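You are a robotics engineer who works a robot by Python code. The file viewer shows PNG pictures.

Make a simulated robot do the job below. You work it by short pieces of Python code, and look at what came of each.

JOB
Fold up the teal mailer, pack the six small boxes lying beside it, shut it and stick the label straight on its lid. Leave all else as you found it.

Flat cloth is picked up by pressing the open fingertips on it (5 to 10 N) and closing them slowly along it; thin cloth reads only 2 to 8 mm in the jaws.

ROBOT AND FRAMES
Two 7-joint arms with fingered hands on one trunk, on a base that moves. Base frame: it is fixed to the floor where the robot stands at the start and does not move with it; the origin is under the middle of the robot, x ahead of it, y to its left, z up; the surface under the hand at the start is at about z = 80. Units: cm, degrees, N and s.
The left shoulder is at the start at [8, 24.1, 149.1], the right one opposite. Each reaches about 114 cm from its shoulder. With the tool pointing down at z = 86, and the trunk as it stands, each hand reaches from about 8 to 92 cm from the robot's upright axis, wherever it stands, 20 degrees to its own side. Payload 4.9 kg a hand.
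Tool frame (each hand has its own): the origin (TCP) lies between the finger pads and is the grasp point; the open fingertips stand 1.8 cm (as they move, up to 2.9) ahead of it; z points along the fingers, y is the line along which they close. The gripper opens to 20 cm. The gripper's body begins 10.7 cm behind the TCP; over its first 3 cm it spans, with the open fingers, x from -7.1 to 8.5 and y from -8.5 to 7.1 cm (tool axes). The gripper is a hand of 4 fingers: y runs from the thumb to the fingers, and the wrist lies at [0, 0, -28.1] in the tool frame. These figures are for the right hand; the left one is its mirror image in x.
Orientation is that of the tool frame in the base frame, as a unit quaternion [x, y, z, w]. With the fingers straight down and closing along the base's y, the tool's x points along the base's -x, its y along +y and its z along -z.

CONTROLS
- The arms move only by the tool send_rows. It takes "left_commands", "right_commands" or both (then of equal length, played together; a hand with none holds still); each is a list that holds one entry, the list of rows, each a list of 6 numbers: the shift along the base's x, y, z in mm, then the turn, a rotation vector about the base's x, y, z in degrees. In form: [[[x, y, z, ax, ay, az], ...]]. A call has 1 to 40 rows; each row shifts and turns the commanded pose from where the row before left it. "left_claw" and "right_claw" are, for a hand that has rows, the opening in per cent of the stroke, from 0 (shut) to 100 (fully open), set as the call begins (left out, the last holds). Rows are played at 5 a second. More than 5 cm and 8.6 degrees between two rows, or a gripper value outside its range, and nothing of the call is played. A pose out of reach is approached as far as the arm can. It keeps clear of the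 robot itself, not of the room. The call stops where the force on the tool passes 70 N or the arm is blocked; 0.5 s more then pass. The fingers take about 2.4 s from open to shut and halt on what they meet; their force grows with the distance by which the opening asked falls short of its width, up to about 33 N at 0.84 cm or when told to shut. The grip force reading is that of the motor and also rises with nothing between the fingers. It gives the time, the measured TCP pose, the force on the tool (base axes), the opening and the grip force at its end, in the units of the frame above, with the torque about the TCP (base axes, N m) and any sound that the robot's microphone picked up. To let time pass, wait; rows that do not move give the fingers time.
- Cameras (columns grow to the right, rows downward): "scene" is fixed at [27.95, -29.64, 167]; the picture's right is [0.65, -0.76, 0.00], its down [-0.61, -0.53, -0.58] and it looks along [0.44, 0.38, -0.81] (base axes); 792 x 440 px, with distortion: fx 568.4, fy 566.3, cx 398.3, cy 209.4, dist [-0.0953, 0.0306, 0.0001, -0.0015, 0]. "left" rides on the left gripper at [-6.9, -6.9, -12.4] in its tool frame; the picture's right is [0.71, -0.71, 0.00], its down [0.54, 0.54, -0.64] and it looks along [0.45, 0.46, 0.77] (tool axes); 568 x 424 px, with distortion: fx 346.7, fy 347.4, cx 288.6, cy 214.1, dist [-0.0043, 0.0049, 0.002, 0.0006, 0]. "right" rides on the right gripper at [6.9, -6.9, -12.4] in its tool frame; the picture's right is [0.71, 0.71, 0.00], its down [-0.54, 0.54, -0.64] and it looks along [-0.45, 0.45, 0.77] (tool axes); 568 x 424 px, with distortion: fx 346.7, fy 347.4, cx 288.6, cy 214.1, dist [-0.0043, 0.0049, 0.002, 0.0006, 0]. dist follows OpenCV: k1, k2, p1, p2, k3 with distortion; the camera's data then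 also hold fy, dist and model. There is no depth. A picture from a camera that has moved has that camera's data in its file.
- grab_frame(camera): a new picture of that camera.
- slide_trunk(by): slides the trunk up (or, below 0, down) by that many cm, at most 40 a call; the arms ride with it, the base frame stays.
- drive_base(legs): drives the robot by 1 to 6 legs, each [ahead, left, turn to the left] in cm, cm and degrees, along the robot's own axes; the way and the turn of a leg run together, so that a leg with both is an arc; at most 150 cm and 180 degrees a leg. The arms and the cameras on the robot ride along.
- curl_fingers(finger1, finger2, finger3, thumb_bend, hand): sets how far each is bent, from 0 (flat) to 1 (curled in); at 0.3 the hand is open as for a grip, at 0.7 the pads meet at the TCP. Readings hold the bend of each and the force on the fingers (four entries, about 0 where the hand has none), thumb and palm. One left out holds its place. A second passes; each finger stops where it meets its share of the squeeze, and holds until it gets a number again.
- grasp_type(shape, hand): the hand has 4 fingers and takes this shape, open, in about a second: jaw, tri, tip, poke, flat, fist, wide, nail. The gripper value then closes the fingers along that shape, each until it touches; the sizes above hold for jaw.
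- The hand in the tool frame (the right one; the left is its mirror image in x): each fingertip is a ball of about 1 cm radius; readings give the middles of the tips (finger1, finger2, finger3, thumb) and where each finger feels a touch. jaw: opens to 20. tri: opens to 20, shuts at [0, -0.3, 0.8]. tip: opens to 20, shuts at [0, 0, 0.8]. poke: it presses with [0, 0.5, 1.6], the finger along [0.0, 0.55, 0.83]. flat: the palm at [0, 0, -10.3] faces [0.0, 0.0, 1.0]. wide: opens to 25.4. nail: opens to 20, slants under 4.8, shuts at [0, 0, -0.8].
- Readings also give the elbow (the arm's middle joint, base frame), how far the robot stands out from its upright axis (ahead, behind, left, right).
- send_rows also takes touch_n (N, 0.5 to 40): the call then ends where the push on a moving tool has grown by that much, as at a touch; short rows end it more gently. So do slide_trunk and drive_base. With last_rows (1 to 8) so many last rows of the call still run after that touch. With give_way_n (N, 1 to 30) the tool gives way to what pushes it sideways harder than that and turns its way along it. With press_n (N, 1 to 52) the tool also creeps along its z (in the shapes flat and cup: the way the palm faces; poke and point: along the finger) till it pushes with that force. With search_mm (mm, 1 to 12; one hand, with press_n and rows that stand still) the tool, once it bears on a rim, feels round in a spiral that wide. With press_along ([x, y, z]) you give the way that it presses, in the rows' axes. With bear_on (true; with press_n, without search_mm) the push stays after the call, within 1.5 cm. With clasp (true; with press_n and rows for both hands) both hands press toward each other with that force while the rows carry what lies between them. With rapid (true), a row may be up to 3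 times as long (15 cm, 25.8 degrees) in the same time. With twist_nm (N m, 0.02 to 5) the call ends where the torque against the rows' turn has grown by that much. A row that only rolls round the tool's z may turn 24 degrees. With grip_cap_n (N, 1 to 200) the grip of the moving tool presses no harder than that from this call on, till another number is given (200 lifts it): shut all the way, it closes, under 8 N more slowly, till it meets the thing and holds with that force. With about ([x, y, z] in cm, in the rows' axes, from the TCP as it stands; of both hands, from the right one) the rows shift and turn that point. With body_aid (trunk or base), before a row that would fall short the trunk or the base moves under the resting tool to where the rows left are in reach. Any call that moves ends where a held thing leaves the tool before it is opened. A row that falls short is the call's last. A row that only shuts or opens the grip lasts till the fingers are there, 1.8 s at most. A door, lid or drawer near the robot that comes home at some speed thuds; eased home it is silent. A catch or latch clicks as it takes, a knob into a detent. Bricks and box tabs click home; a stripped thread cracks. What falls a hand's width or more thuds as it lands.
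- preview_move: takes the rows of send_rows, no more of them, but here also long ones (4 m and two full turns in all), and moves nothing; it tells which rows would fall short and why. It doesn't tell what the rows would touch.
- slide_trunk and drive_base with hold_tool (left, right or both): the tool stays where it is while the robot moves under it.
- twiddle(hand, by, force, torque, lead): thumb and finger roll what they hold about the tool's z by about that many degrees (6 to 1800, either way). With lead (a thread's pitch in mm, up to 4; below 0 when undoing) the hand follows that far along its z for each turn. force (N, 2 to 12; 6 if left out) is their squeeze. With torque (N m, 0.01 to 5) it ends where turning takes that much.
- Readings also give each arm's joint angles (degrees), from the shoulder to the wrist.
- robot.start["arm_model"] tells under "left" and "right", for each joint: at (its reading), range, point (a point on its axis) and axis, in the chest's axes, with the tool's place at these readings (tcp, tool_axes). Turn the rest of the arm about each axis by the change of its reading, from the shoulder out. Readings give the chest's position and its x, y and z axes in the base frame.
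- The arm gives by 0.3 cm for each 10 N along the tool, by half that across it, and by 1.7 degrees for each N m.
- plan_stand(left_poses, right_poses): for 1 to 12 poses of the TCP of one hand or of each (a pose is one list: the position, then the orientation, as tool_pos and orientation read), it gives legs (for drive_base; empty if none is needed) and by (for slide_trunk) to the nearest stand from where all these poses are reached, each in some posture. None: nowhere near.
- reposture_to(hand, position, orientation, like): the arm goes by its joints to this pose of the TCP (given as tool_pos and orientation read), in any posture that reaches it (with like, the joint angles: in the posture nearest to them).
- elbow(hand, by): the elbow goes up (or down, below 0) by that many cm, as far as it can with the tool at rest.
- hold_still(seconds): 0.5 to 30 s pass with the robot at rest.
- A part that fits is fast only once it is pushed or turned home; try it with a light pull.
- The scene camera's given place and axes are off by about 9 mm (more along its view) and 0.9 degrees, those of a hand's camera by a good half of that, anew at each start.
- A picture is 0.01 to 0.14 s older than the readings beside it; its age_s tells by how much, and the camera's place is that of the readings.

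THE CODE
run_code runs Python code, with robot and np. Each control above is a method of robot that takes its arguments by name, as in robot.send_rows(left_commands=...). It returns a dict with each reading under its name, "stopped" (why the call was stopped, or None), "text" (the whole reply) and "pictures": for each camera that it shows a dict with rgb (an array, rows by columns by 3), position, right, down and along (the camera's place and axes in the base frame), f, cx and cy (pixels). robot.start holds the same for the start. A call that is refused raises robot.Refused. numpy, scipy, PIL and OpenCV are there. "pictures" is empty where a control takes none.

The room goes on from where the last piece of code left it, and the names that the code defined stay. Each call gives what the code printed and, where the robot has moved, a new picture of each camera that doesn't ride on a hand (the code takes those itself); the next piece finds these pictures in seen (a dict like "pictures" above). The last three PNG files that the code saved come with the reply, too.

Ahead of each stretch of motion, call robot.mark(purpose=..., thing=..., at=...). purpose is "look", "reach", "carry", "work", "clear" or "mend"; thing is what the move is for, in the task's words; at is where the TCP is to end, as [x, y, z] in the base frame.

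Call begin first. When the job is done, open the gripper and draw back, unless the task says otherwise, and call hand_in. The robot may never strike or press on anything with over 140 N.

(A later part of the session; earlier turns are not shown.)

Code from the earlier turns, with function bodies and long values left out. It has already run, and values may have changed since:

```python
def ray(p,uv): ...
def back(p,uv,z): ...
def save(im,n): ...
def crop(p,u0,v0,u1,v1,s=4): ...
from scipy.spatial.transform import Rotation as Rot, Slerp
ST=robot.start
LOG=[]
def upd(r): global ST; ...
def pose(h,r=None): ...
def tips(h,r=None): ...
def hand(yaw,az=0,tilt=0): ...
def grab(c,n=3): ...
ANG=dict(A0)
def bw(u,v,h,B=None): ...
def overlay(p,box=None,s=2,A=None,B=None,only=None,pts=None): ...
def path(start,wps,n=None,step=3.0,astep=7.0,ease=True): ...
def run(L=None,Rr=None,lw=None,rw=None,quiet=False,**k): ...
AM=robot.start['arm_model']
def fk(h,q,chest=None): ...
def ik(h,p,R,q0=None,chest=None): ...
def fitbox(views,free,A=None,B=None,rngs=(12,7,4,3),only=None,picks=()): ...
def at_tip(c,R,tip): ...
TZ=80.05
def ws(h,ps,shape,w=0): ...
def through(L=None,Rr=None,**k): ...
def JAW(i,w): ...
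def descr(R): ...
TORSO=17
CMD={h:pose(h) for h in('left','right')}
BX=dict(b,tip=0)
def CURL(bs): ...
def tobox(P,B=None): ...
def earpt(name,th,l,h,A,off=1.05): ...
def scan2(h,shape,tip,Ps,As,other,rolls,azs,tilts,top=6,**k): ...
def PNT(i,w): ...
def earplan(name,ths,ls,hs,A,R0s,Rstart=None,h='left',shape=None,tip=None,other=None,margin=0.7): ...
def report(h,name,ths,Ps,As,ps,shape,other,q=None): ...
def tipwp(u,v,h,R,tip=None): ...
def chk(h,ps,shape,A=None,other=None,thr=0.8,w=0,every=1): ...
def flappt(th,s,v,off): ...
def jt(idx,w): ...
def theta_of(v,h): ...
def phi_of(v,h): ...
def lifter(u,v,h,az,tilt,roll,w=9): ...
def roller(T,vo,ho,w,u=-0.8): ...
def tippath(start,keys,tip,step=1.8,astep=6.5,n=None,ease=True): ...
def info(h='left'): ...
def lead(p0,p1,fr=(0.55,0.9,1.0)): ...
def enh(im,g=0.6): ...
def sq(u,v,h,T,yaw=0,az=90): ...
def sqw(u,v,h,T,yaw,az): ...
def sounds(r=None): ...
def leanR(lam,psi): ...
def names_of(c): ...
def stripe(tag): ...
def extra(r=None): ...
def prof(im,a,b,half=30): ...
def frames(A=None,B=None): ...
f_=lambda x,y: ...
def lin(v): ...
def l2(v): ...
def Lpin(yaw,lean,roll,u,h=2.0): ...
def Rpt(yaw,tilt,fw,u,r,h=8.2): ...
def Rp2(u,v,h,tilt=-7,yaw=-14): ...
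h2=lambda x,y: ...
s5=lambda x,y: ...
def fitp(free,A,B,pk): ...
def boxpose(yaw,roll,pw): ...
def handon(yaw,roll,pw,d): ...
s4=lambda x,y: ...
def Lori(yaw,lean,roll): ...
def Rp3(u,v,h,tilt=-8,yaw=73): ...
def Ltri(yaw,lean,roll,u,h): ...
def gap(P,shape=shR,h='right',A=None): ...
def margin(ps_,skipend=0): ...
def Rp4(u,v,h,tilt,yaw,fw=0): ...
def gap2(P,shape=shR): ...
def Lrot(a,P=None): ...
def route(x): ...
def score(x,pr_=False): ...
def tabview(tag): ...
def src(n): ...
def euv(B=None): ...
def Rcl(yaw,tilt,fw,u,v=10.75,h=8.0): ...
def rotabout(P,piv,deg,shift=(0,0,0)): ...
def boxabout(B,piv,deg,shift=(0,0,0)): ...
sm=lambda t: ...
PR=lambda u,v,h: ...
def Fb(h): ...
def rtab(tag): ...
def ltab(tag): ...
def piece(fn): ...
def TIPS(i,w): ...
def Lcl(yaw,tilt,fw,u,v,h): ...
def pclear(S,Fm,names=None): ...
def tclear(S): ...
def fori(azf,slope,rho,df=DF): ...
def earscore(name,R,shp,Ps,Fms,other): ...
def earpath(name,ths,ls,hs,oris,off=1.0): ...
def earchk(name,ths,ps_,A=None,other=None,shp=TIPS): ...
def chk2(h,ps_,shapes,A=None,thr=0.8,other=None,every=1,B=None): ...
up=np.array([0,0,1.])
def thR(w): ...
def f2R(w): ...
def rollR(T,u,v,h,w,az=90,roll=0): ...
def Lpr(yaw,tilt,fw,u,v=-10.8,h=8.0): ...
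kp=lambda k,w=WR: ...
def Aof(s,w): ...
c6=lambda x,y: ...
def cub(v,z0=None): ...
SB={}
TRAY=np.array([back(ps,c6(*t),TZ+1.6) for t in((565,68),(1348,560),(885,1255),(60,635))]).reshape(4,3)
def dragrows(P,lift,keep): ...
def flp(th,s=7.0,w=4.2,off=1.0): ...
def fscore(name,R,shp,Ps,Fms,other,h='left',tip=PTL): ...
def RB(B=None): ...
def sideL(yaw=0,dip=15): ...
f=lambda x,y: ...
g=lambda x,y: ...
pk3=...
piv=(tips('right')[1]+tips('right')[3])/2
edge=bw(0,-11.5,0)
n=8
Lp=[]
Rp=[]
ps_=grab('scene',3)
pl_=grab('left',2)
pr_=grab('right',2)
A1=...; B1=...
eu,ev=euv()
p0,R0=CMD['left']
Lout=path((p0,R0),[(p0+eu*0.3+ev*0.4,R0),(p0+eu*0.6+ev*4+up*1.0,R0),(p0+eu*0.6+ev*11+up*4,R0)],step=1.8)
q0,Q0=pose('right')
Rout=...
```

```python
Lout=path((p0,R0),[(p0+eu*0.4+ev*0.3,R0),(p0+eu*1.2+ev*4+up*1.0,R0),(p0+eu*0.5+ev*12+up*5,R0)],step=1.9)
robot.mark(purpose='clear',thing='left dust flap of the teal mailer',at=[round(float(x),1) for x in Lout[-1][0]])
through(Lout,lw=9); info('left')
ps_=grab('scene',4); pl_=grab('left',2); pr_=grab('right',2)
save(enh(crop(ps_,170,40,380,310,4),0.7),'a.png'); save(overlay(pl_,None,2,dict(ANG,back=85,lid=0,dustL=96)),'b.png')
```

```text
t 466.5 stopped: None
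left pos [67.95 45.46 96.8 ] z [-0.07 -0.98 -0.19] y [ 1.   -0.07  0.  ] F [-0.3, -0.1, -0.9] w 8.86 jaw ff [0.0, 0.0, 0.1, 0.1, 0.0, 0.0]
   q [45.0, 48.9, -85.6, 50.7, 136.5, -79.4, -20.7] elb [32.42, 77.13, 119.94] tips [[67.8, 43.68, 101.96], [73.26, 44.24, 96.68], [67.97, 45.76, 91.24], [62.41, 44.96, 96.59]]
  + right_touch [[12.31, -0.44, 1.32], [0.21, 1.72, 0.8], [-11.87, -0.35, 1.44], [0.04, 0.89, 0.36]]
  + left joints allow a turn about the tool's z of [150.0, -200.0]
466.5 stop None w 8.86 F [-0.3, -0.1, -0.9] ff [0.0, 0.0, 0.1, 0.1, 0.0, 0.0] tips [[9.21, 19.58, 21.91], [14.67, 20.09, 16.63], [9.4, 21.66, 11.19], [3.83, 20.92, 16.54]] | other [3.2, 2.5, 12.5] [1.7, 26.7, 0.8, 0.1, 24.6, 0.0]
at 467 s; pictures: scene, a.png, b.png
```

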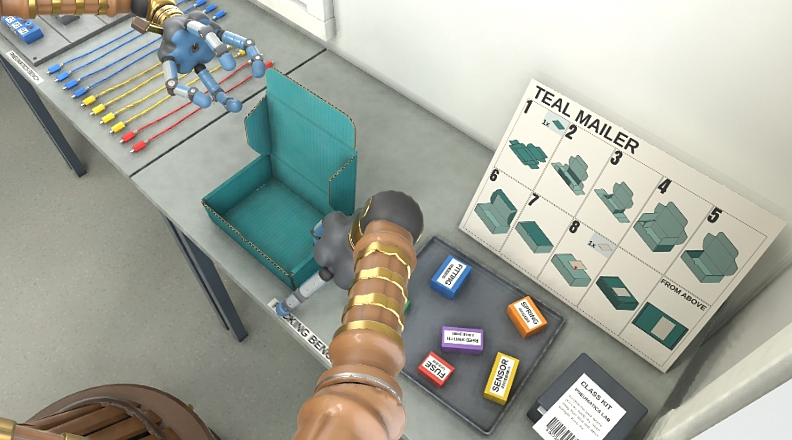

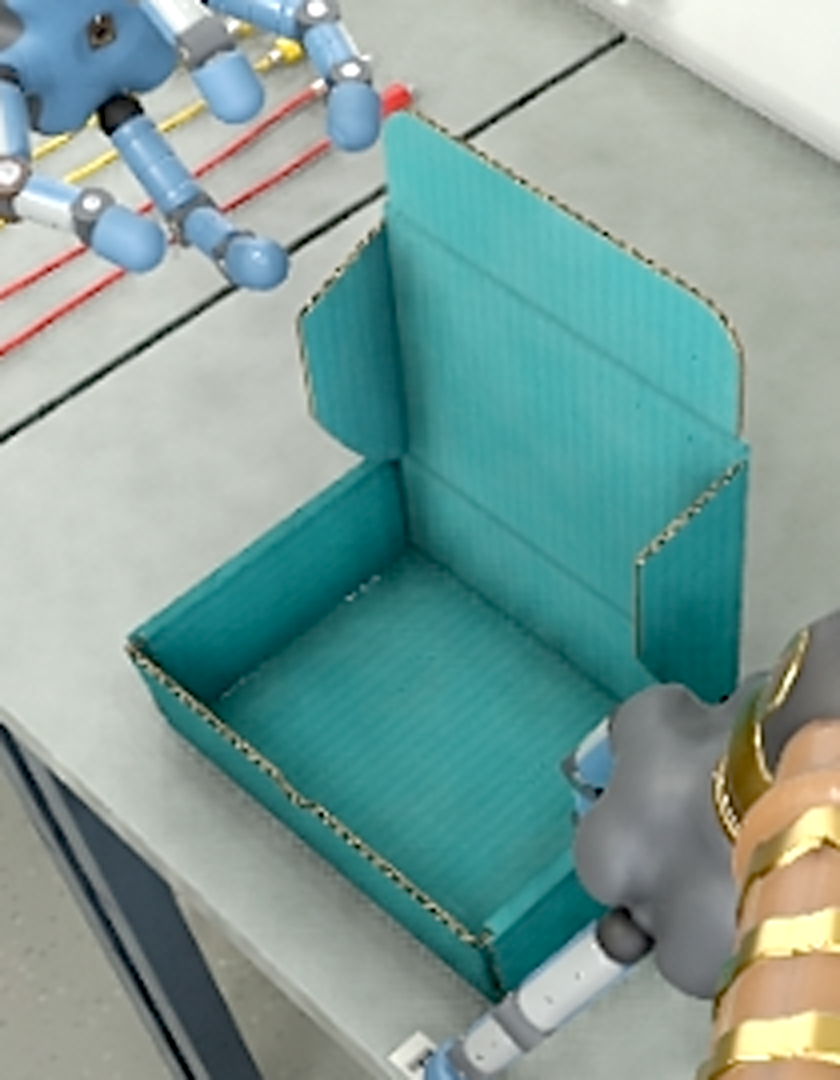

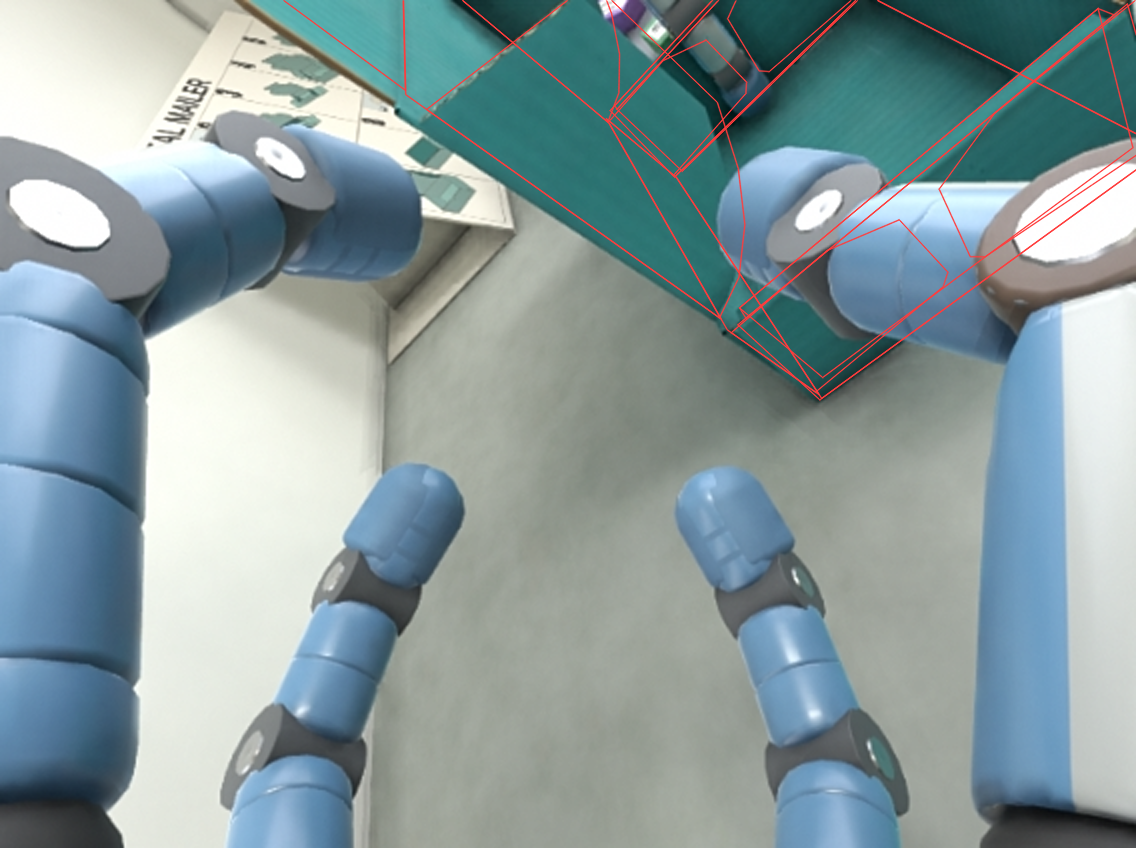

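```python
pk3=[(ps_,'front',(-13.8,11.25,0),f(129,648)),(ps_,'front',(-13.8,-11.25,0),f(483,947)),
(ps_,'lid',(28.35,-10.5,0),f(748,446)),(ps_,'lid',(28.35,10.5,0),f(386,206)),
(ps_,'dustR',(25.7,-16.05,0),f(638,562)),(ps_,'dustL',(25.7,16.05,0),f(300,320)),(ps_,'dustL',(20.2,16.08,0),f(312,412)),(ps_,'dustR',(20.2,-16.08,0),f(638,655)),
(ps_,'base',(7.27,10.7,0.13),f(409,547)),(ps_,'base',(-7.4,-11.5,0),f(501,1003)),(ps_,'base',(-7.4,11.5,0),f(168,722)),
(pl_,'base',(7.4,11.5,0),g(821,399)),(pl_,'lid',(28.35,10.5,0),g(396,110))]
A1,B1=fitp(['x','y','yaw','back','lid','dustL','dustR','front'],dict(ANG,back=85,lid=0,dustL=96),BX,pk3)
A1,B1=fitbox([ps_,pl_,pr_],['x','y','yaw','back','lid','dustL','dustR','front','tuck'],A1,B1,rngs=(3,3),picks=pk3)
save(overlay(ps_,(170,40,380,310),4,A1,B1),'a.png')
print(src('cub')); print(SB, TRAY); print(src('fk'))
```

```text
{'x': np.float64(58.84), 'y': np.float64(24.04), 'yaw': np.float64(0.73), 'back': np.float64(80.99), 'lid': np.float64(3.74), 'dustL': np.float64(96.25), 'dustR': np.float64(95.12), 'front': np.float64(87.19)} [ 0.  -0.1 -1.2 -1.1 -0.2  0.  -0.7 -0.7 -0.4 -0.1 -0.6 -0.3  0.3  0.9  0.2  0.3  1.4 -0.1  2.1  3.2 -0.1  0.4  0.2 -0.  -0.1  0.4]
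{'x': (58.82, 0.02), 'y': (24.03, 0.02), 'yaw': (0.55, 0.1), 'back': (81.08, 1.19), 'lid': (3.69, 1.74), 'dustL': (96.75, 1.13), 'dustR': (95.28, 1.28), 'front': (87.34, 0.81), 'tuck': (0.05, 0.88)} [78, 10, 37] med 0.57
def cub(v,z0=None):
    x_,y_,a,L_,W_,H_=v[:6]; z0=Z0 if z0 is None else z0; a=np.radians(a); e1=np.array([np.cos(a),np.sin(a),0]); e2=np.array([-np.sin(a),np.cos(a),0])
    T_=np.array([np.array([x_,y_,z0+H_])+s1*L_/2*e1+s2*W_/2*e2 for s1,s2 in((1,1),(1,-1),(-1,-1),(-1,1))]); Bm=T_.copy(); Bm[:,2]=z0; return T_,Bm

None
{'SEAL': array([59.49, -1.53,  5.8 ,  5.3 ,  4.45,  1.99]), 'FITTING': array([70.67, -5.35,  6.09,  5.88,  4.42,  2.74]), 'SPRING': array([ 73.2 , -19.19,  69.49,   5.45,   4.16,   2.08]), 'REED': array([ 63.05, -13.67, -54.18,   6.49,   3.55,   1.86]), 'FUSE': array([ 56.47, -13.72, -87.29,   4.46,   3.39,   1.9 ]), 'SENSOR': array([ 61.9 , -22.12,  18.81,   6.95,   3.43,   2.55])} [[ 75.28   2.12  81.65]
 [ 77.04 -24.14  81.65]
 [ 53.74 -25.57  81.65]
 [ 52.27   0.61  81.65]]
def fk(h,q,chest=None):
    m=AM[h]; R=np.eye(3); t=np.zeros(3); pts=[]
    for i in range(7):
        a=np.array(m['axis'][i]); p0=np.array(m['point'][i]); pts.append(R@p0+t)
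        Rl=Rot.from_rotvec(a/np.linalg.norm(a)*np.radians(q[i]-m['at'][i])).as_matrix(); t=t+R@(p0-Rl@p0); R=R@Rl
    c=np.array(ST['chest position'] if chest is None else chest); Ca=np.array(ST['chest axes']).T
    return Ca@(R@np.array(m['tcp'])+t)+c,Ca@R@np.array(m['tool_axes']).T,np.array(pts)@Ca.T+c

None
at 467 s; pictures: a.png
```

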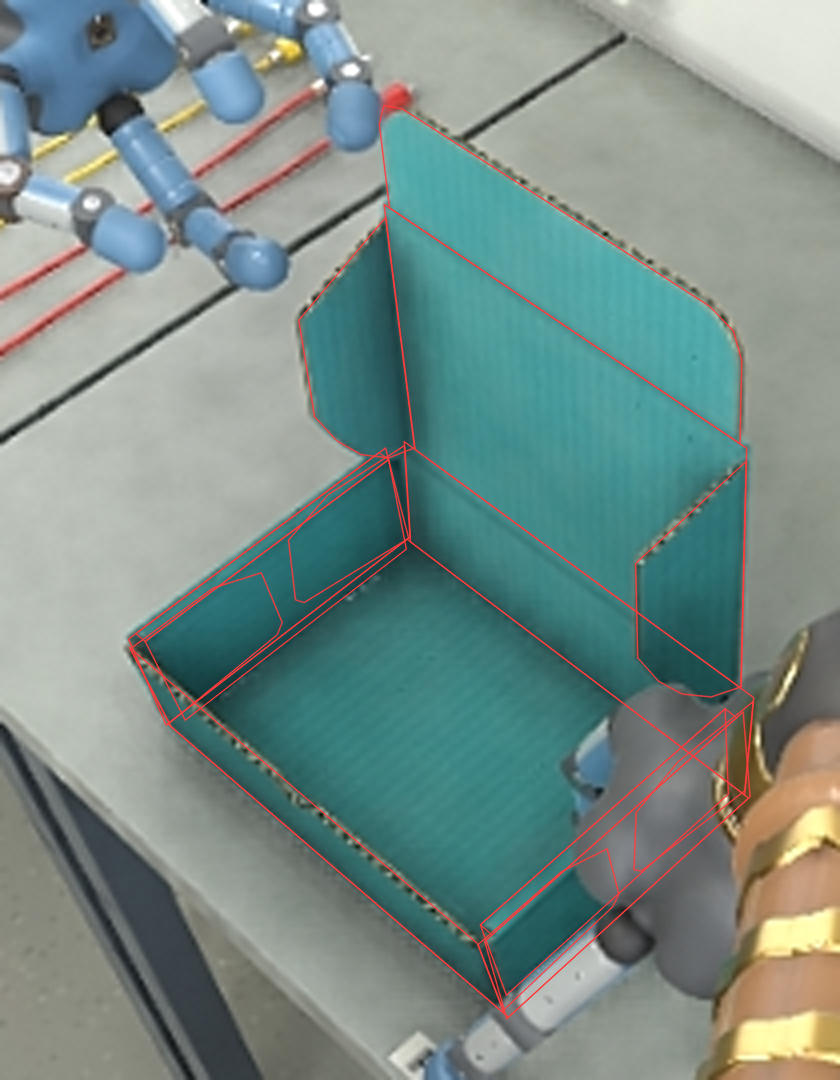

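```python
BX.update({k:B1[k] for k in('x','y','yaw')}); ANG.update(back=82,lid=2.8,dustL=96,dustR=95,front=87,tuck=0)
from scipy.optimize import minimize
def JW(rs): return lambda i,w: JAW(i,2*(rs[i]-1))
def cubd(S,c,yaw,L_,W_,z0,z1):
    a=np.radians(yaw); d=S[:,:2]-np.array(c); e=np.c_[d@[np.cos(a),np.sin(a)],d@[-np.sin(a),np.cos(a)],S[:,2]-(z0+z1)/2]
    q=np.abs(e)-[L_/2,W_/2,(z1-z0)/2]; return np.linalg.norm(np.maximum(q,0),axis=1)+np.minimum(q.max(1),0)-S[:,3]
WALLS=['front','back','lid','tuck','dustL','dustR','r1L','r1R','r2L','r2R']
def hpose(u,v,hb,psi,tu,tv,gh):
    "hand whose tip-plane centre is gh above level hb at (u,v); fingers lean by tu, tv degrees toward +u, +v"
    R=hand(psi+BX['yaw'],np.degrees(np.arctan2(tv,tu))+BX['yaw'],np.hypot(tu,tv)); return at_tip(bw(u,v,hb+gh),R,np.array([0,0,0.8]))
Fm=frames()
def wclear(ps,r):
    S,lab=ws('right',ps,JW(r if np.ndim(r) else [r]*4)); D=pclear(S,Fm,WALLS); n=min(D,key=lambda k:D[k].min()); return D[n].min(),n+':'+lab[D[n].argmin()]
for hb,r,sg in[(0.25,4.2,1),(0.25,3.9,1),(0.25,3.9,-1),(2.4,4.0,1),(2.4,3.5,1)]:
  for tv in(0,8,12,16,20):
    best=None
    for v in np.arange(3,8,0.1):
        c=max((wclear(hpose(u,sg*v,hb,45,tu,sg*tv,1.35),r)+(u,tu) for u in(-1.2,-0.6,0,0.6) for tu in(0,4)),key=lambda t:t[0])
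        if c[0]<0.15: break
        best=(round(v,1),c[1:])
    print(hb,r,sg,tv,best)
```

```text
0.25 4.2 1 0 (np.float64(4.0), ('dustL:f2.0', 0, 4))
0.25 4.2 1 8 (np.float64(5.0), ('dustL:f2.0', -0.6, 0))
0.25 4.2 1 12 (np.float64(5.3), ('dustL:f2.0', -0.6, 0))
0.25 4.2 1 16 (np.float64(5.5), ('dustL:f2.0', -0.6, 0))
0.25 4.2 1 20 (np.float64(5.9), ('dustL:f2.0', -0.6, 0))
0.25 3.9 1 0 (np.float64(4.2), ('r2L:f1.0', -0.6, 4))
0.25 3.9 1 8 (np.float64(5.2), ('dustL:f2.0', -0.6, 0))
0.25 3.9 1 12 (np.float64(5.6), ('r2L:f1.1', -0.6, 4))
0.25 3.9 1 16 (np.float64(5.9), ('r2L:f1.1', -0.6, 4))
0.25 3.9 1 20 (np.float64(6.1), ('dustL:f2.0', -0.6, 0))
0.25 3.9 -1 0 (np.float64(4.1), ('r2R:f4.0', -0.6, 4))
0.25 3.9 -1 8 (np.float64(5.2), ('dustR:f3.0', -0.6, 0))
0.25 3.9 -1 12 (np.float64(5.6), ('r2R:f3.1', -0.6, 0))
0.25 3.9 -1 16 (np.float64(6.0), ('r2R:f3.1', -0.6, 4))
0.25 3.9 -1 20 (np.float64(6.2), ('r2R:f3.1', -0.6, 4))
2.4 4.0 1 0 (np.float64(4.1), ('dustL:f2.0', -1.2, 4))
2.4 4.0 1 8 (np.float64(4.6), ('dustL:f2.0', -1.2, 4))
2.4 4.0 1 12 (np.float64(4.8), ('dustL:f2.0', -1.2, 0))
2.4 4.0 1 16 (np.float64(5.2), ('dustL:f2.0', 0.6, 0))
2.4 4.0 1 20 (np.float64(5.7), ('dustL:f2.1', 0.6, 4))
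2.4 3.5 1 0 (np.float64(4.5), ('dustL:f2.0', -1.2, 4))
2.4 3.5 1 8 (np.float64(5.2), ('dustL:f2.0', -1.2, 4))
2.4 3.5 1 12 (np.float64(5.4), ('dustL:f2.0', -1.2, 4))
2.4 3.5 1 16 (np.float64(5.5), ('dustL:f2.0', -1.2, 0))
2.4 3.5 1 20 (np.float64(5.9), ('dustL:f2.0', -1.2, 0))
at 467 s; pictures: none, as the robot has not moved
```

```python
tests={'left':hpose(-0.6,5.5,0.25,45,2,13,1.9),'right':hpose(-0.6,-5.5,0.25,45,2,-13,1.9),'mid':hpose(0,0,0.25,45,0,0,1.3)}
for n,v in SB.items(): tests[n]=(np.array([v[0],v[1],TZ+2.4]),hand(45))
tests['label']=(np.array([57,-35,TZ+4]),hand(90,0,50))
tests['over']=hpose(-1,0,14,45,0,0,1.3)
print(ST['right_joint angles'],ST['right_elbow'],AM['right']['range'])
for bx,by in[(-3,12),(-3,8),(2,10),(2,6)]:
    ch=np.array(ST['chest position'])+[bx+2.95,by-31.88,0]; print((bx,by))
    for n,(p,R) in tests.items():
        q,e=ik('right',p,R,chest=ch); print('  ',n,q.round(0),round(e,2),fk('right',q,ch)[2][3].round(0))
print(TORSO, robot.start['stands out'])
```

```text
[60.8, 53.1, -107.4, 84.2, 78.9, -58.4, -65.4] [25.9, -20.93, 121.19] [[-107.0, 107.0], [-66.0, 124.0], [-147.0, 147.0], [2.0, 147.0], [-164.0, 164.0], [-115.0, 115.0], [-172.0, 172.0]]
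(-3, 12)
   left [  8.  50. -90.  74.  55. -67.  23.] 0.0 [ 40. -13. 120.]
   right [  5.  57. -97.  71.  54. -86.  29.] 0.0 [ 42. -11. 124.]
   mid [  5.  55. -95.  70.  58. -75.  24.] 0.0 [ 42. -12. 123.]
   SEAL [  42.   50. -100.   89.   49.  -81.    8.] 0.0 [ 33. -32. 119.]
   FITTING [  31.   60. -100.   67.   64.  -71.   -2.] 0.0 [ 40. -29. 126.]
   SPRING [  39.   62. -102.   61.   70.  -68.  -16.] 0.0 [ 38. -34. 127.]
   REED [  50.   55. -103.   84.   55.  -76.   -3.] 0.0 [ 31. -38. 122.]
   FUSE [  60.   50. -106.   95.   48.  -81.   -1.] 0.0 [ 25. -40. 119.]
   SENSOR [  59.   57. -105.   85.   57.  -75.  -10.] 0.0 [ 28. -42. 124.]
   label [ 107.   51. -128.  103.    6.  -26.  -47.] 0.0 [ -1. -45. 119.]
   over [ 10.  64. -92.  86.  64. -86.  32.] 0.0 [ 45. -15. 129.]
(-3, 8)
   left [  2.  53. -90.  68.  58. -64.  24.] 0.0 [ 41. -13. 122.]
   right [ -2.  59. -98.  65.  58. -83.  30.] 0.0 [ 43. -11. 125.]
   mid [ -1.  58. -95.  64.  62. -73.  25.] 0.0 [ 43. -11. 125.]
   SEAL [ 37.  49. -99.  87.  49. -81.  11.] 0.0 [ 34. -33. 119.]
   FITTING [ 27.  60. -99.  66.  64. -71.   1.] 0.0 [ 41. -30. 126.]
   SPRING [  36.   62. -101.   62.   69.  -68.  -13.] 0.0 [ 39. -36. 127.]
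   REED [  47.   54. -101.   84.   54.  -77.    0.] 0.0 [ 33. -40. 122.]
   FUSE [  56.   49. -105.   95.   47.  -83.    2.] 0.0 [ 27. -41. 119.]
   SENSOR [  56.   55. -104.   86.   55.  -76.   -6.] 0.0 [ 29. -44. 123.]
   label [ 107.   48. -130.  105.    1.  -30.  -43.] 0.0 [ -1. -47. 117.]
   over [  4.  65. -92.  81.  66. -84.  33.] 0.0 [ 46. -15. 130.]
(2, 10)
   left [  9.  46. -89.  80.  48. -70.  27.] 0.0 [ 43. -15. 118.]
   right [  5.  53. -96.  77.  50. -90.  33.] 0.0 [ 46. -13. 122.]
   mid [  6.  52. -94.  76.  53. -79.  30.] 0.0 [ 45. -14. 121.]
   SEAL [  47.   44. -102.   96.   43.  -86.   11.] 0.0 [ 34. -34. 116.]
   FITTING [ 36.  56. -99.  78.  57. -75.   4.] 0.0 [ 42. -33. 123.]
   SPRING [  46.   59. -102.   73.   62.  -72.   -9.] 0.0 [ 40. -39. 125.]
   REED [  56.   51. -104.   93.   49.  -81.    0.] 0.0 [ 32. -40. 120.]
   FUSE [  66.   46. -110.  103.   43.  -85.    2.] 0.0 [ 26. -41. 117.]
   SENSOR [  65.   53. -107.   94.   51.  -79.   -6.] 0.0 [ 29. -44. 121.]
   label [ 107.   57. -137.  108.  -11.  -28.  -25.] 0.0 [  2. -50. 122.]
   over [  9.  60. -92.  92.  60. -90.  37.] 0.0 [ 49. -16. 127.]
(2, 6)
   left [  2.  49. -89.  74.  51. -68.  30.] 0.0 [ 44. -15. 120.]
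   right [ -2.  56. -96.  71.  54. -87.  35.] 0.0 [ 47. -13. 123.]
   mid [ -1.  54. -94.  70.  57. -76.  31.] 0.0 [ 46. -14. 123.]
   SEAL [  41.   44. -100.   94.   43.  -86.   14.] 0.0 [ 36. -35. 116.]
   FITTING [ 32.  56. -99.  76.  57. -75.   7.] 0.0 [ 43. -34. 123.]
   SPRING [  42.   59. -101.   74.   61.  -72.   -6.] 0.0 [ 41. -41. 125.]
   REED [  52.   49. -103.   93.   48.  -82.    4.] 0.0 [ 34. -42. 119.]
   FUSE [  62.   44. -108.  103.   41.  -87.    5.] 0.0 [ 28. -43. 116.]
   SENSOR [  62.   52. -106.   94.   50.  -80.   -3.] 0.0 [ 30. -47. 120.]
   label [ 107.   55. -139.  111.  -13.  -32.  -25.] 0.0 [  3. -52. 121.]
   over [  3.  62. -91.  87.  62. -87.  39.] 0.0 [ 50. -17. 128.]
17 [70.7, 30.0, 66.9, 34.8]
at 467 s; pictures: none, as the robot has not moved
```

```python
tl={'now':pose('left'),'pinch':(bw(9.8,8.5,17),sideL(0,20)),'stop':(bw(9.5,2,2.2),hand(0,-110,50))}
for bx,by in[(-3,20),(-3,16),(-3,12),(2,16),(2,12)]:
    ch=np.array(ST['chest position'])+[bx+2.95,by-31.88,0]; print((bx,by))
    for n,(p,R) in tl.items():
        q,e=ik('left',p,R,chest=ch); print('  L',n,q.round(0),round(e,2))
    for n in('SPRING','SENSOR','right'):
        q,e=ik('right',*tests[n],chest=ch); print('  R',n,q.round(0),round(e,2))
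```

```text
(-3, 20)
  L now [ 42.  53. -83.  31. 139. -94. -29.] 0.0
  L pinch [ 51.  51. -91.  64. 129. -67. -10.] 0.0
  L stop [ 17.  55. -93.  26. 128. -74.  -9.] 0.0
  R SPRING [  43.   64. -102.   57.   73.  -66.  -25.] 0.0
  R SENSOR [  63.   60. -106.   81.   61.  -72.  -18.] 0.0
  R right [ 18.  53. -98.  80.  47. -89.  25.] 0.0
(-3, 16)
  L now [  34.   56.  -81.   12.  141. -104.  -37.] 0.06
  L pinch [ 52.  52. -90.  61. 130. -71. -12.] 0.0
  L stop [ 19.  55. -93.  24. 128. -77. -12.] 0.0
  R SPRING [  41.   63. -102.   59.   71.  -67.  -20.] 0.0
  R SENSOR [  61.   58. -106.   83.   59.  -73.  -14.] 0.0
  R right [ 11.  55. -98.  76.  50. -88.  27.] 0.0
(-3, 12)
  L now [  36.   57.  -80.   11.  139. -106.  -37.] 1.25
  L pinch [ 53.  53. -90.  58. 131. -75. -15.] 0.0
  L stop [ 19.  56. -93.  18. 129. -80. -16.] 0.01
  R SPRING [  39.   62. -102.   61.   70.  -68.  -16.] 0.0
  R SENSOR [  59.   57. -105.   85.   57.  -75.  -10.] 0.0
  R right [  5.  57. -97.  71.  54. -86.  29.] 0.0
(2, 16)
  L now [ 55.  51. -87.  44. 136. -93. -26.] 0.0
  L pinch [ 62.  50. -96.  72. 127. -68.  -9.] 0.0
  L stop [  35.   54. -100.   49.  122.  -69.   -2.] 0.0
  R SPRING [  50.   61. -103.   72.   64.  -70.  -15.] 0.0
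  R SENSOR [  69.   56. -108.   92.   54.  -76.  -12.] 0.0
  R right [ 15.  49. -97.  84.  44. -93.  30.] 0.0
(2, 12)
  L now [ 52.  53. -86.  35. 137. -99. -30.] 0.0
  L pinch [ 63.  51. -95.  69. 128. -72. -12.] 0.0
  L stop [  37.   54. -100.   47.  122.  -72.   -5.] 0.0
  R SPRING [  47.   60. -102.   73.   63.  -71.  -11.] 0.0
  R SENSOR [  66.   54. -108.   93.   52.  -78.   -8.] 0.0
  R right [  8.  52. -97.  80.  48. -91.  32.] 0.0
at 467 s; pictures: none, as the robot has not moved
```

```python
eu,ev=euv(); q0,Q0=pose('right'); CMD['right']=(q0,Q0)
Rl=hand(45); sl=Slerp([0,1],Rot.concatenate([Q0,Rl]))
Rout=path((q0,Q0),[(q0+up*1.3+ev*0.4,Q0),(q0+up*5+ev*0.9-eu*0.7,Q0),(q0+up*9.3-eu*1.9+ev*0.2,sl(0.03)),(q0+up*14-eu*4.5-ev*3.5,sl(0.4)),(np.array([51.5,4.5,TZ+19.5]),Rl)],step=2.5)
chk2('right',Rout,(TIPS,3.6),ANG,0.5); print(len(Rout))
robot.mark(purpose='clear',thing='teal mailer',at=[round(float(x),1) for x in Rout[-1][0]])
through(None,Rout,rw=3.6,grip_cap_n=12); CMD['right']=pose('right')
```

```text
0 [  0.9 -12.1   2.5] {'r2R:f2.2': 0.4, 'table:f4.0': -2.6} 
14
t 470.0 stopped: None
right pos [51.37  4.12 98.95] z [-0.01 -0.   -1.  ] y [ 0.7   0.71 -0.01] F [-0.2, -0.3, 0.4] w 3.56 tip ff [0.1, 0.0, 0.0, 0.0, 0.0, 0.1]
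   q [66.3, 67.3, -106.2, 118.9, 62.5, -88.0, 10.9] elb [25.12, -28.27, 130.99] tips [[41.01, 14.31, 100.31], [53.23, 6.05, 98.09], [61.78, -6.11, 100.21], [49.38, 2.17, 98.19]]
  + right joints allow a turn about the tool's z of [180.0, -190.0]
at 470 s; pictures: scene
```

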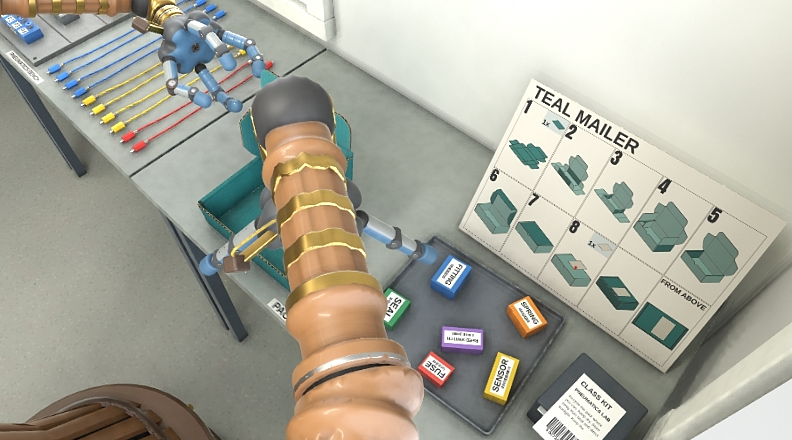

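```python
vR0=grab('right',3); vS0=grab('scene',3)
robot.mark(purpose='reach',thing='the six small boxes',at=[56.3,-11.8,99.0])
r=upd(robot.drive_base(legs=[[4.95,-15.9,0]],hold_tool='left')); print(r['stopped'],r['robot x, y, heading'],pose('left')[0],pose('right')[0])
r=upd(robot.grasp_type(shape='jaw',hand='right'))
CMD['left']=pose('left'); CMD['right']=pose('right'); info('right'); print(ST['right_fingertips'])
vR1=grab('right',4); vS1=grab('scene',4); vL1=grab('left',2)
save(enh(crop(vR1,0,0,568,424,2),0.8),'a.png'); save(enh(crop(vR0,0,0,568,424,2),0.8),'b.png'); save(overlay(vS1,None,2),'c.png')
```

```text
stopped in leg 1: the robot was blocked (the scanner: something stands in an arm's way); the commanded pose is now the measured one [0.52, 21.89, -0.1] [68.06 45.65 96.78] [54.68 -5.97 99.15]
476.2 stop None w 19.03 F [1.1, -0.9, 0.0] ff [0.0, 0.1, 0.0, 0.0, 0.1, 0.0] tips [[-12.33, -22.15, 18.33], [3.25, -22.35, 18.15], [3.48, -37.79, 18.25], [-12.0, -37.69, 18.25]] | other [0.0, -0.3, -0.1] [0.0, 0.0, 0.0, 0.0, 0.1, 0.0]
[[11.11, -0.06, 0.82], [-0.05, 10.81, 0.89], [-11.13, 0.05, 0.8], [-0.1, -10.82, 0.91]]
at 476 s; pictures: scene, a.png, b.png, c.png
```

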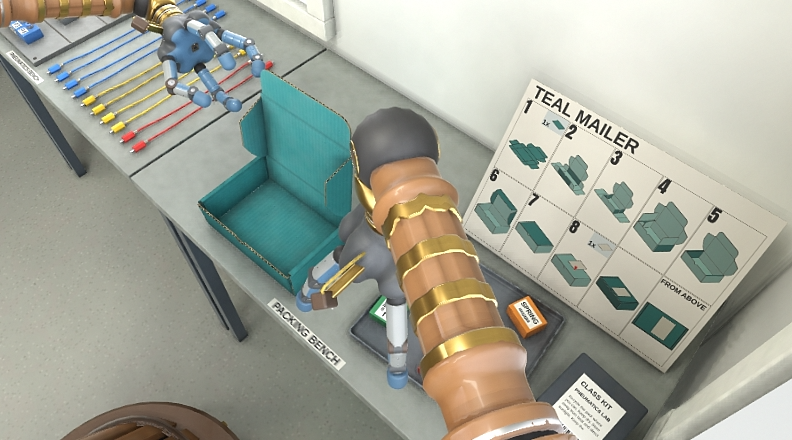

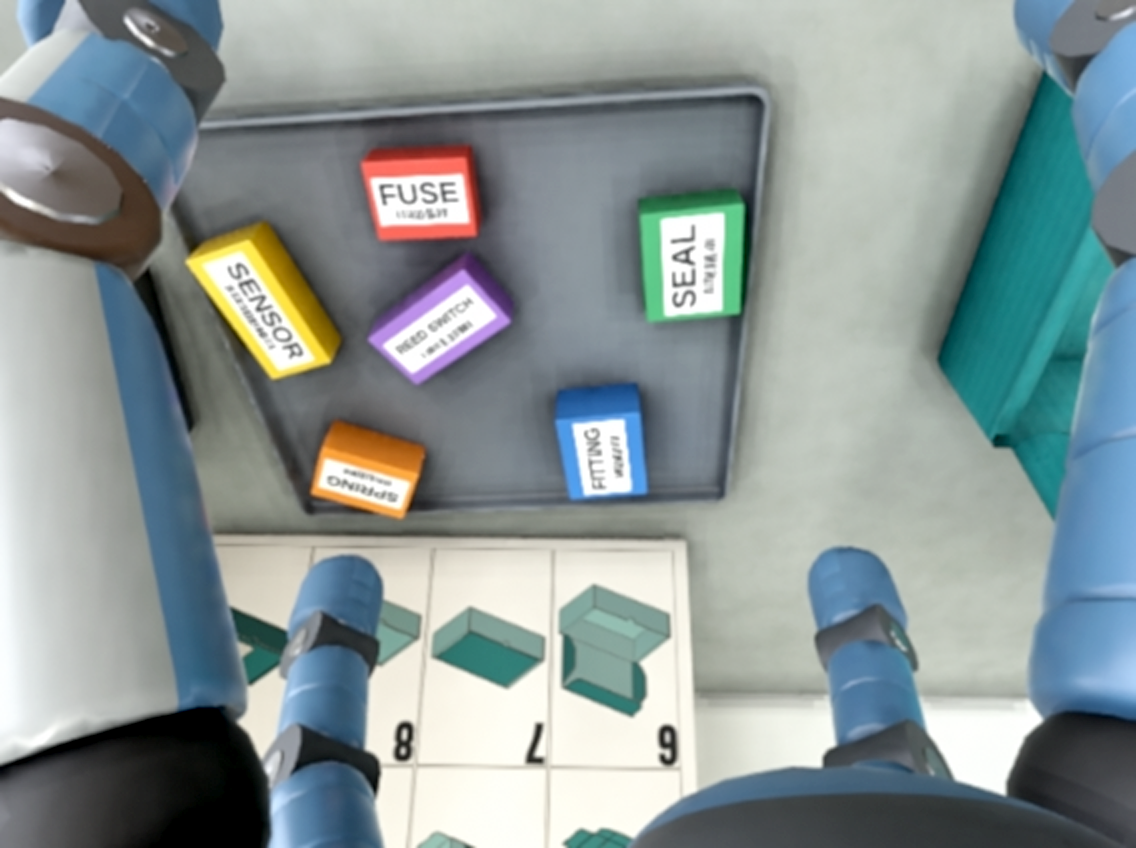

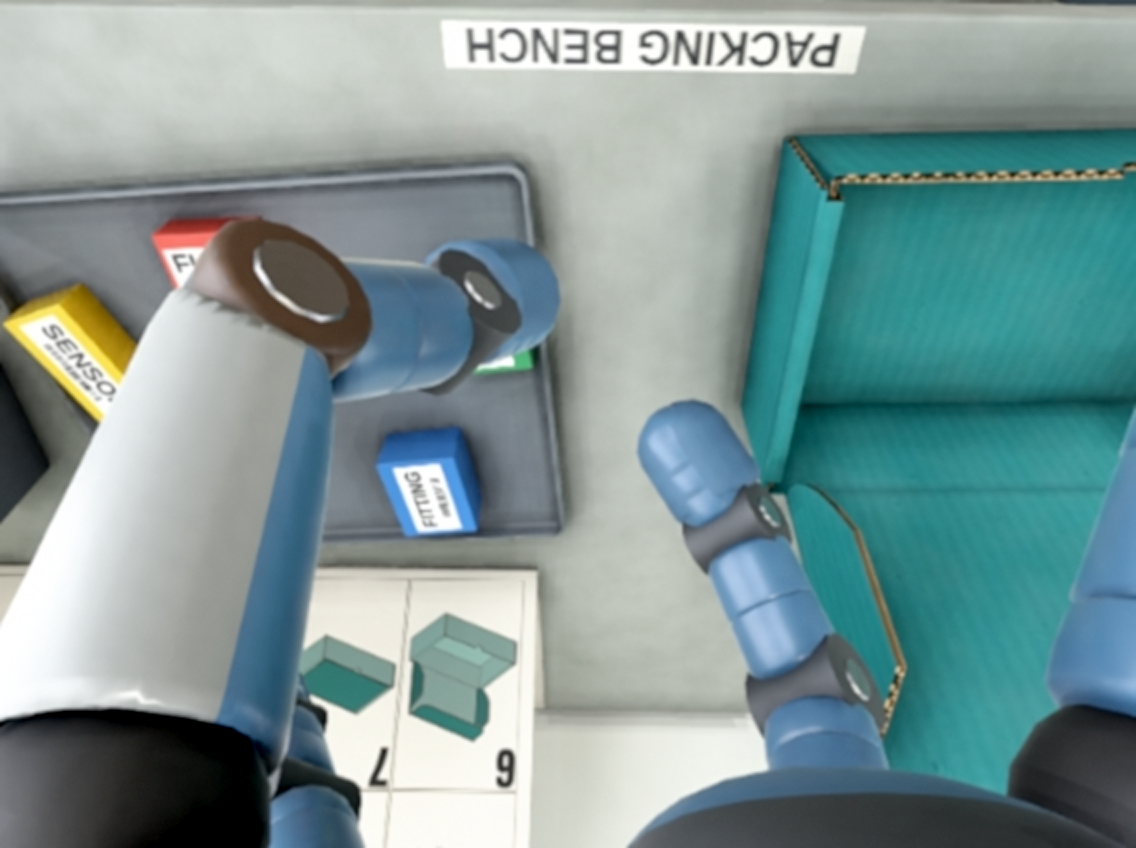

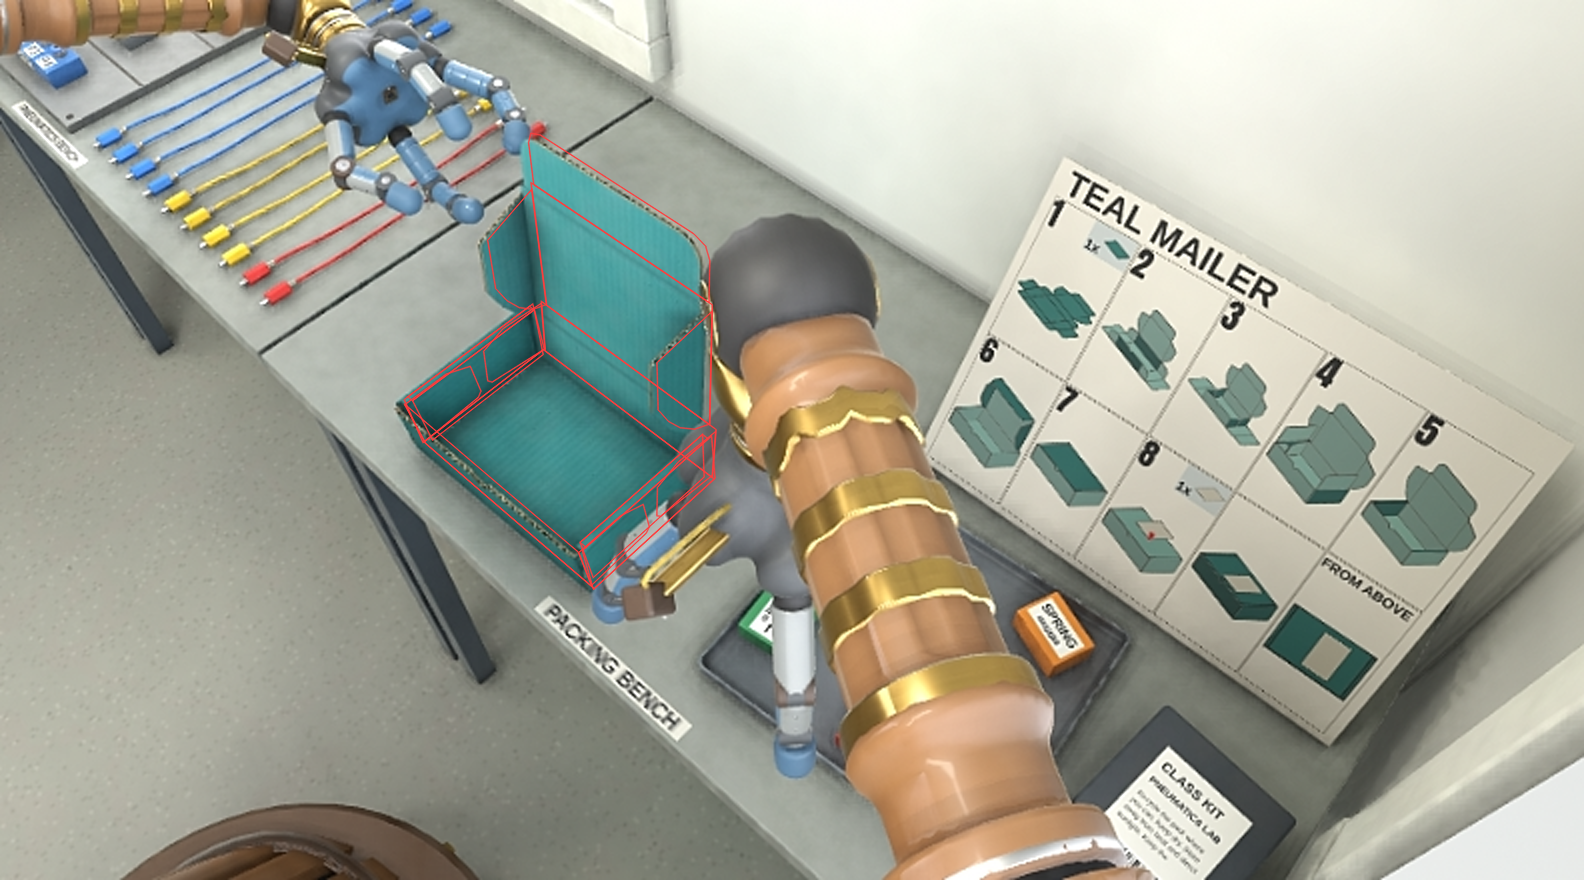

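```python
print(ST['right_elbow'],ST['left_elbow'],ST['stands out'],ST['right_joint angles'])
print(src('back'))
save(enh(crop(vS0,560,180,792,440,4),0.8),'a.png')
for uv in[(720,320),(700,365),(678,415),(668,438)]: print(uv,back(vS0,[uv],TZ))
print([ (r['clock'],r['right_elbow']) for r in LOG if isinstance(r,dict) and 'right_elbow' in r and r['right_elbow'][1]<-33][:20])
print(robot.start['right_elbow'],robot.start['stands out'])
```

```text
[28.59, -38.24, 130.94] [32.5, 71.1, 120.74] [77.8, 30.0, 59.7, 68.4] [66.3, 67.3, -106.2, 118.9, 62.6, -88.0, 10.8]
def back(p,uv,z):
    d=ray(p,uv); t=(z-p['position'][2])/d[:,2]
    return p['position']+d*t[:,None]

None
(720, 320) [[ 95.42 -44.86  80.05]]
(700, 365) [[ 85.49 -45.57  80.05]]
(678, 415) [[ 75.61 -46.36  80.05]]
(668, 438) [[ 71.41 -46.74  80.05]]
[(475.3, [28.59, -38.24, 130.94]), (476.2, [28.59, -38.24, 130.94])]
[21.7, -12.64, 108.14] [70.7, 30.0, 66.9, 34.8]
at 476 s; pictures: a.png
```

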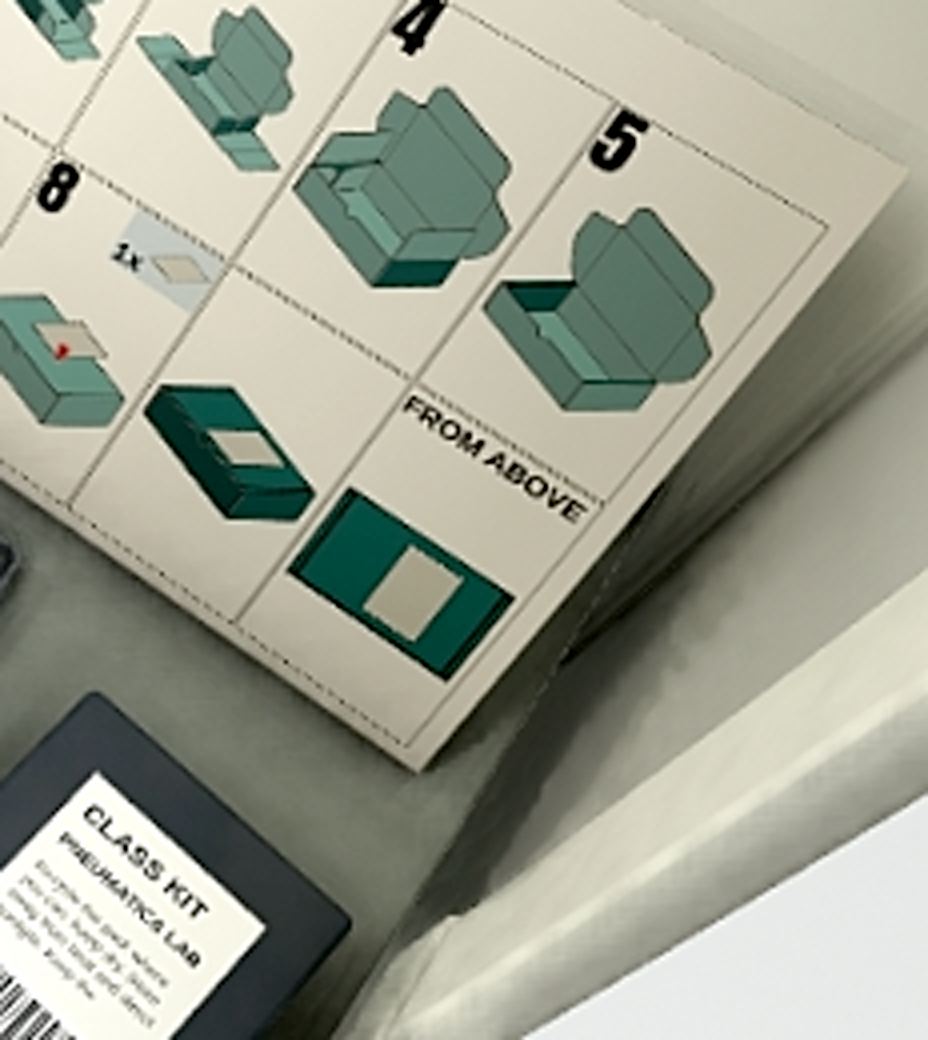

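```python
c=lambda x,y:(560+(x+.5)/4-.5,180+(y+.5)/4-.5)
d=ray(vS0,[c(562,662),c(750,490),c(925,315)]); o=vS0['position']
for X in(98,100,102): print(X,(o+d*((X-o[0])/d[:,0])[:,None]).round(1).tolist())
d=ray(vS0,[c(450,915),c(926,572),c(420,1000),c(926,680),c(530,1036),c(926,797)])
for Y in(-48,-50,-53): print(Y,(o+d*((Y-o[1])/d[:,1])[:,None]).round(1).tolist())
for n,(p,R) in tests.items():
    q,e=ik('right',p,R); print(n,q.round(0),round(e,2),fk('right',q)[2][3].round(0))
print(fk('right',ST['right_joint angles'])[2].round(1))
save(enh(crop(vL1,0,0,568,424,2),0.8),'a.png')
```

```text
98 [[98.0, -46.4, 66.9], [98.0, -46.3, 84.7], [98.0, -45.9, 98.2]]
100 [[100.0, -46.9, 64.1], [100.0, -46.8, 82.4], [100.0, -46.4, 96.3]]
102 [[102.0, -47.3, 61.2], [102.0, -47.3, 80.1], [102.0, -46.9, 94.3]]
-48 [[84.4, -48.0, 64.8], [83.1, -48.0, 103.3], [78.2, -48.0, 68.4], [76.2, -48.0, 107.3], [70.0, -48.0, 87.1], [70.0, -48.0, 110.8]]
-50 [[90.4, -50.0, 54.0], [88.9, -50.0, 96.6], [83.5, -50.0, 58.0], [81.3, -50.0, 101.0], [74.4, -50.0, 78.7], [74.4, -50.0, 105.0]]
-53 [[99.4, -53.0, 37.8], [97.7, -53.0, 86.6], [91.5, -53.0, 42.4], [89.0, -53.0, 91.6], [81.1, -53.0, 66.1], [81.1, -53.0, 96.1]]
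left [  26.   48. -100.   89.   51.  -69.   23.] 0.0 [ 40. -14. 119.]
right [  21.   55. -105.   87.   49.  -88.   30.] 0.0 [ 44. -12. 122.]
mid [  23.   53. -101.   86.   53.  -78.   25.] 0.0 [ 42. -13. 121.]
SEAL [  55.   57. -111.   96.   53.  -76.    7.] 0.0 [ 33. -31. 123.]
FITTING [  45.   59. -103.   76.   62.  -72.   -6.] 0.0 [ 38. -27. 125.]
SPRING [  50.   61. -101.   65.   67.  -69.  -23.] 0.0 [ 37. -30. 127.]
REED [  61.   60. -110.   88.   59.  -72.   -8.] 0.0 [ 30. -34. 125.]
FUSE [  69.   61. -116.   99.   55.  -72.   -3.] 0.0 [ 26. -37. 125.]
SENSOR [  68.   62. -111.   86.   61.  -70.  -16.] 0.0 [ 27. -37. 127.]
label [ 105.   62. -131.   98.    1.  -15.  -32.] 0.0 [  2. -41. 126.]
over [ 25.  61. -97. 101.  60. -89.  32.] 0.0 [ 45. -16. 127.]
[[  8.6  -2.8 160.1]
 [  8.6  -2.8 149. ]
 [ 13.5 -14.1 143.8]
 [ 28.6 -38.6 130.6]
 [ 38.9 -29.7 128.2]
 [ 54.4  -6.3 127.1]
 [ 54.4  -6.3 120.1]]
at 476 s; pictures: a.png
```

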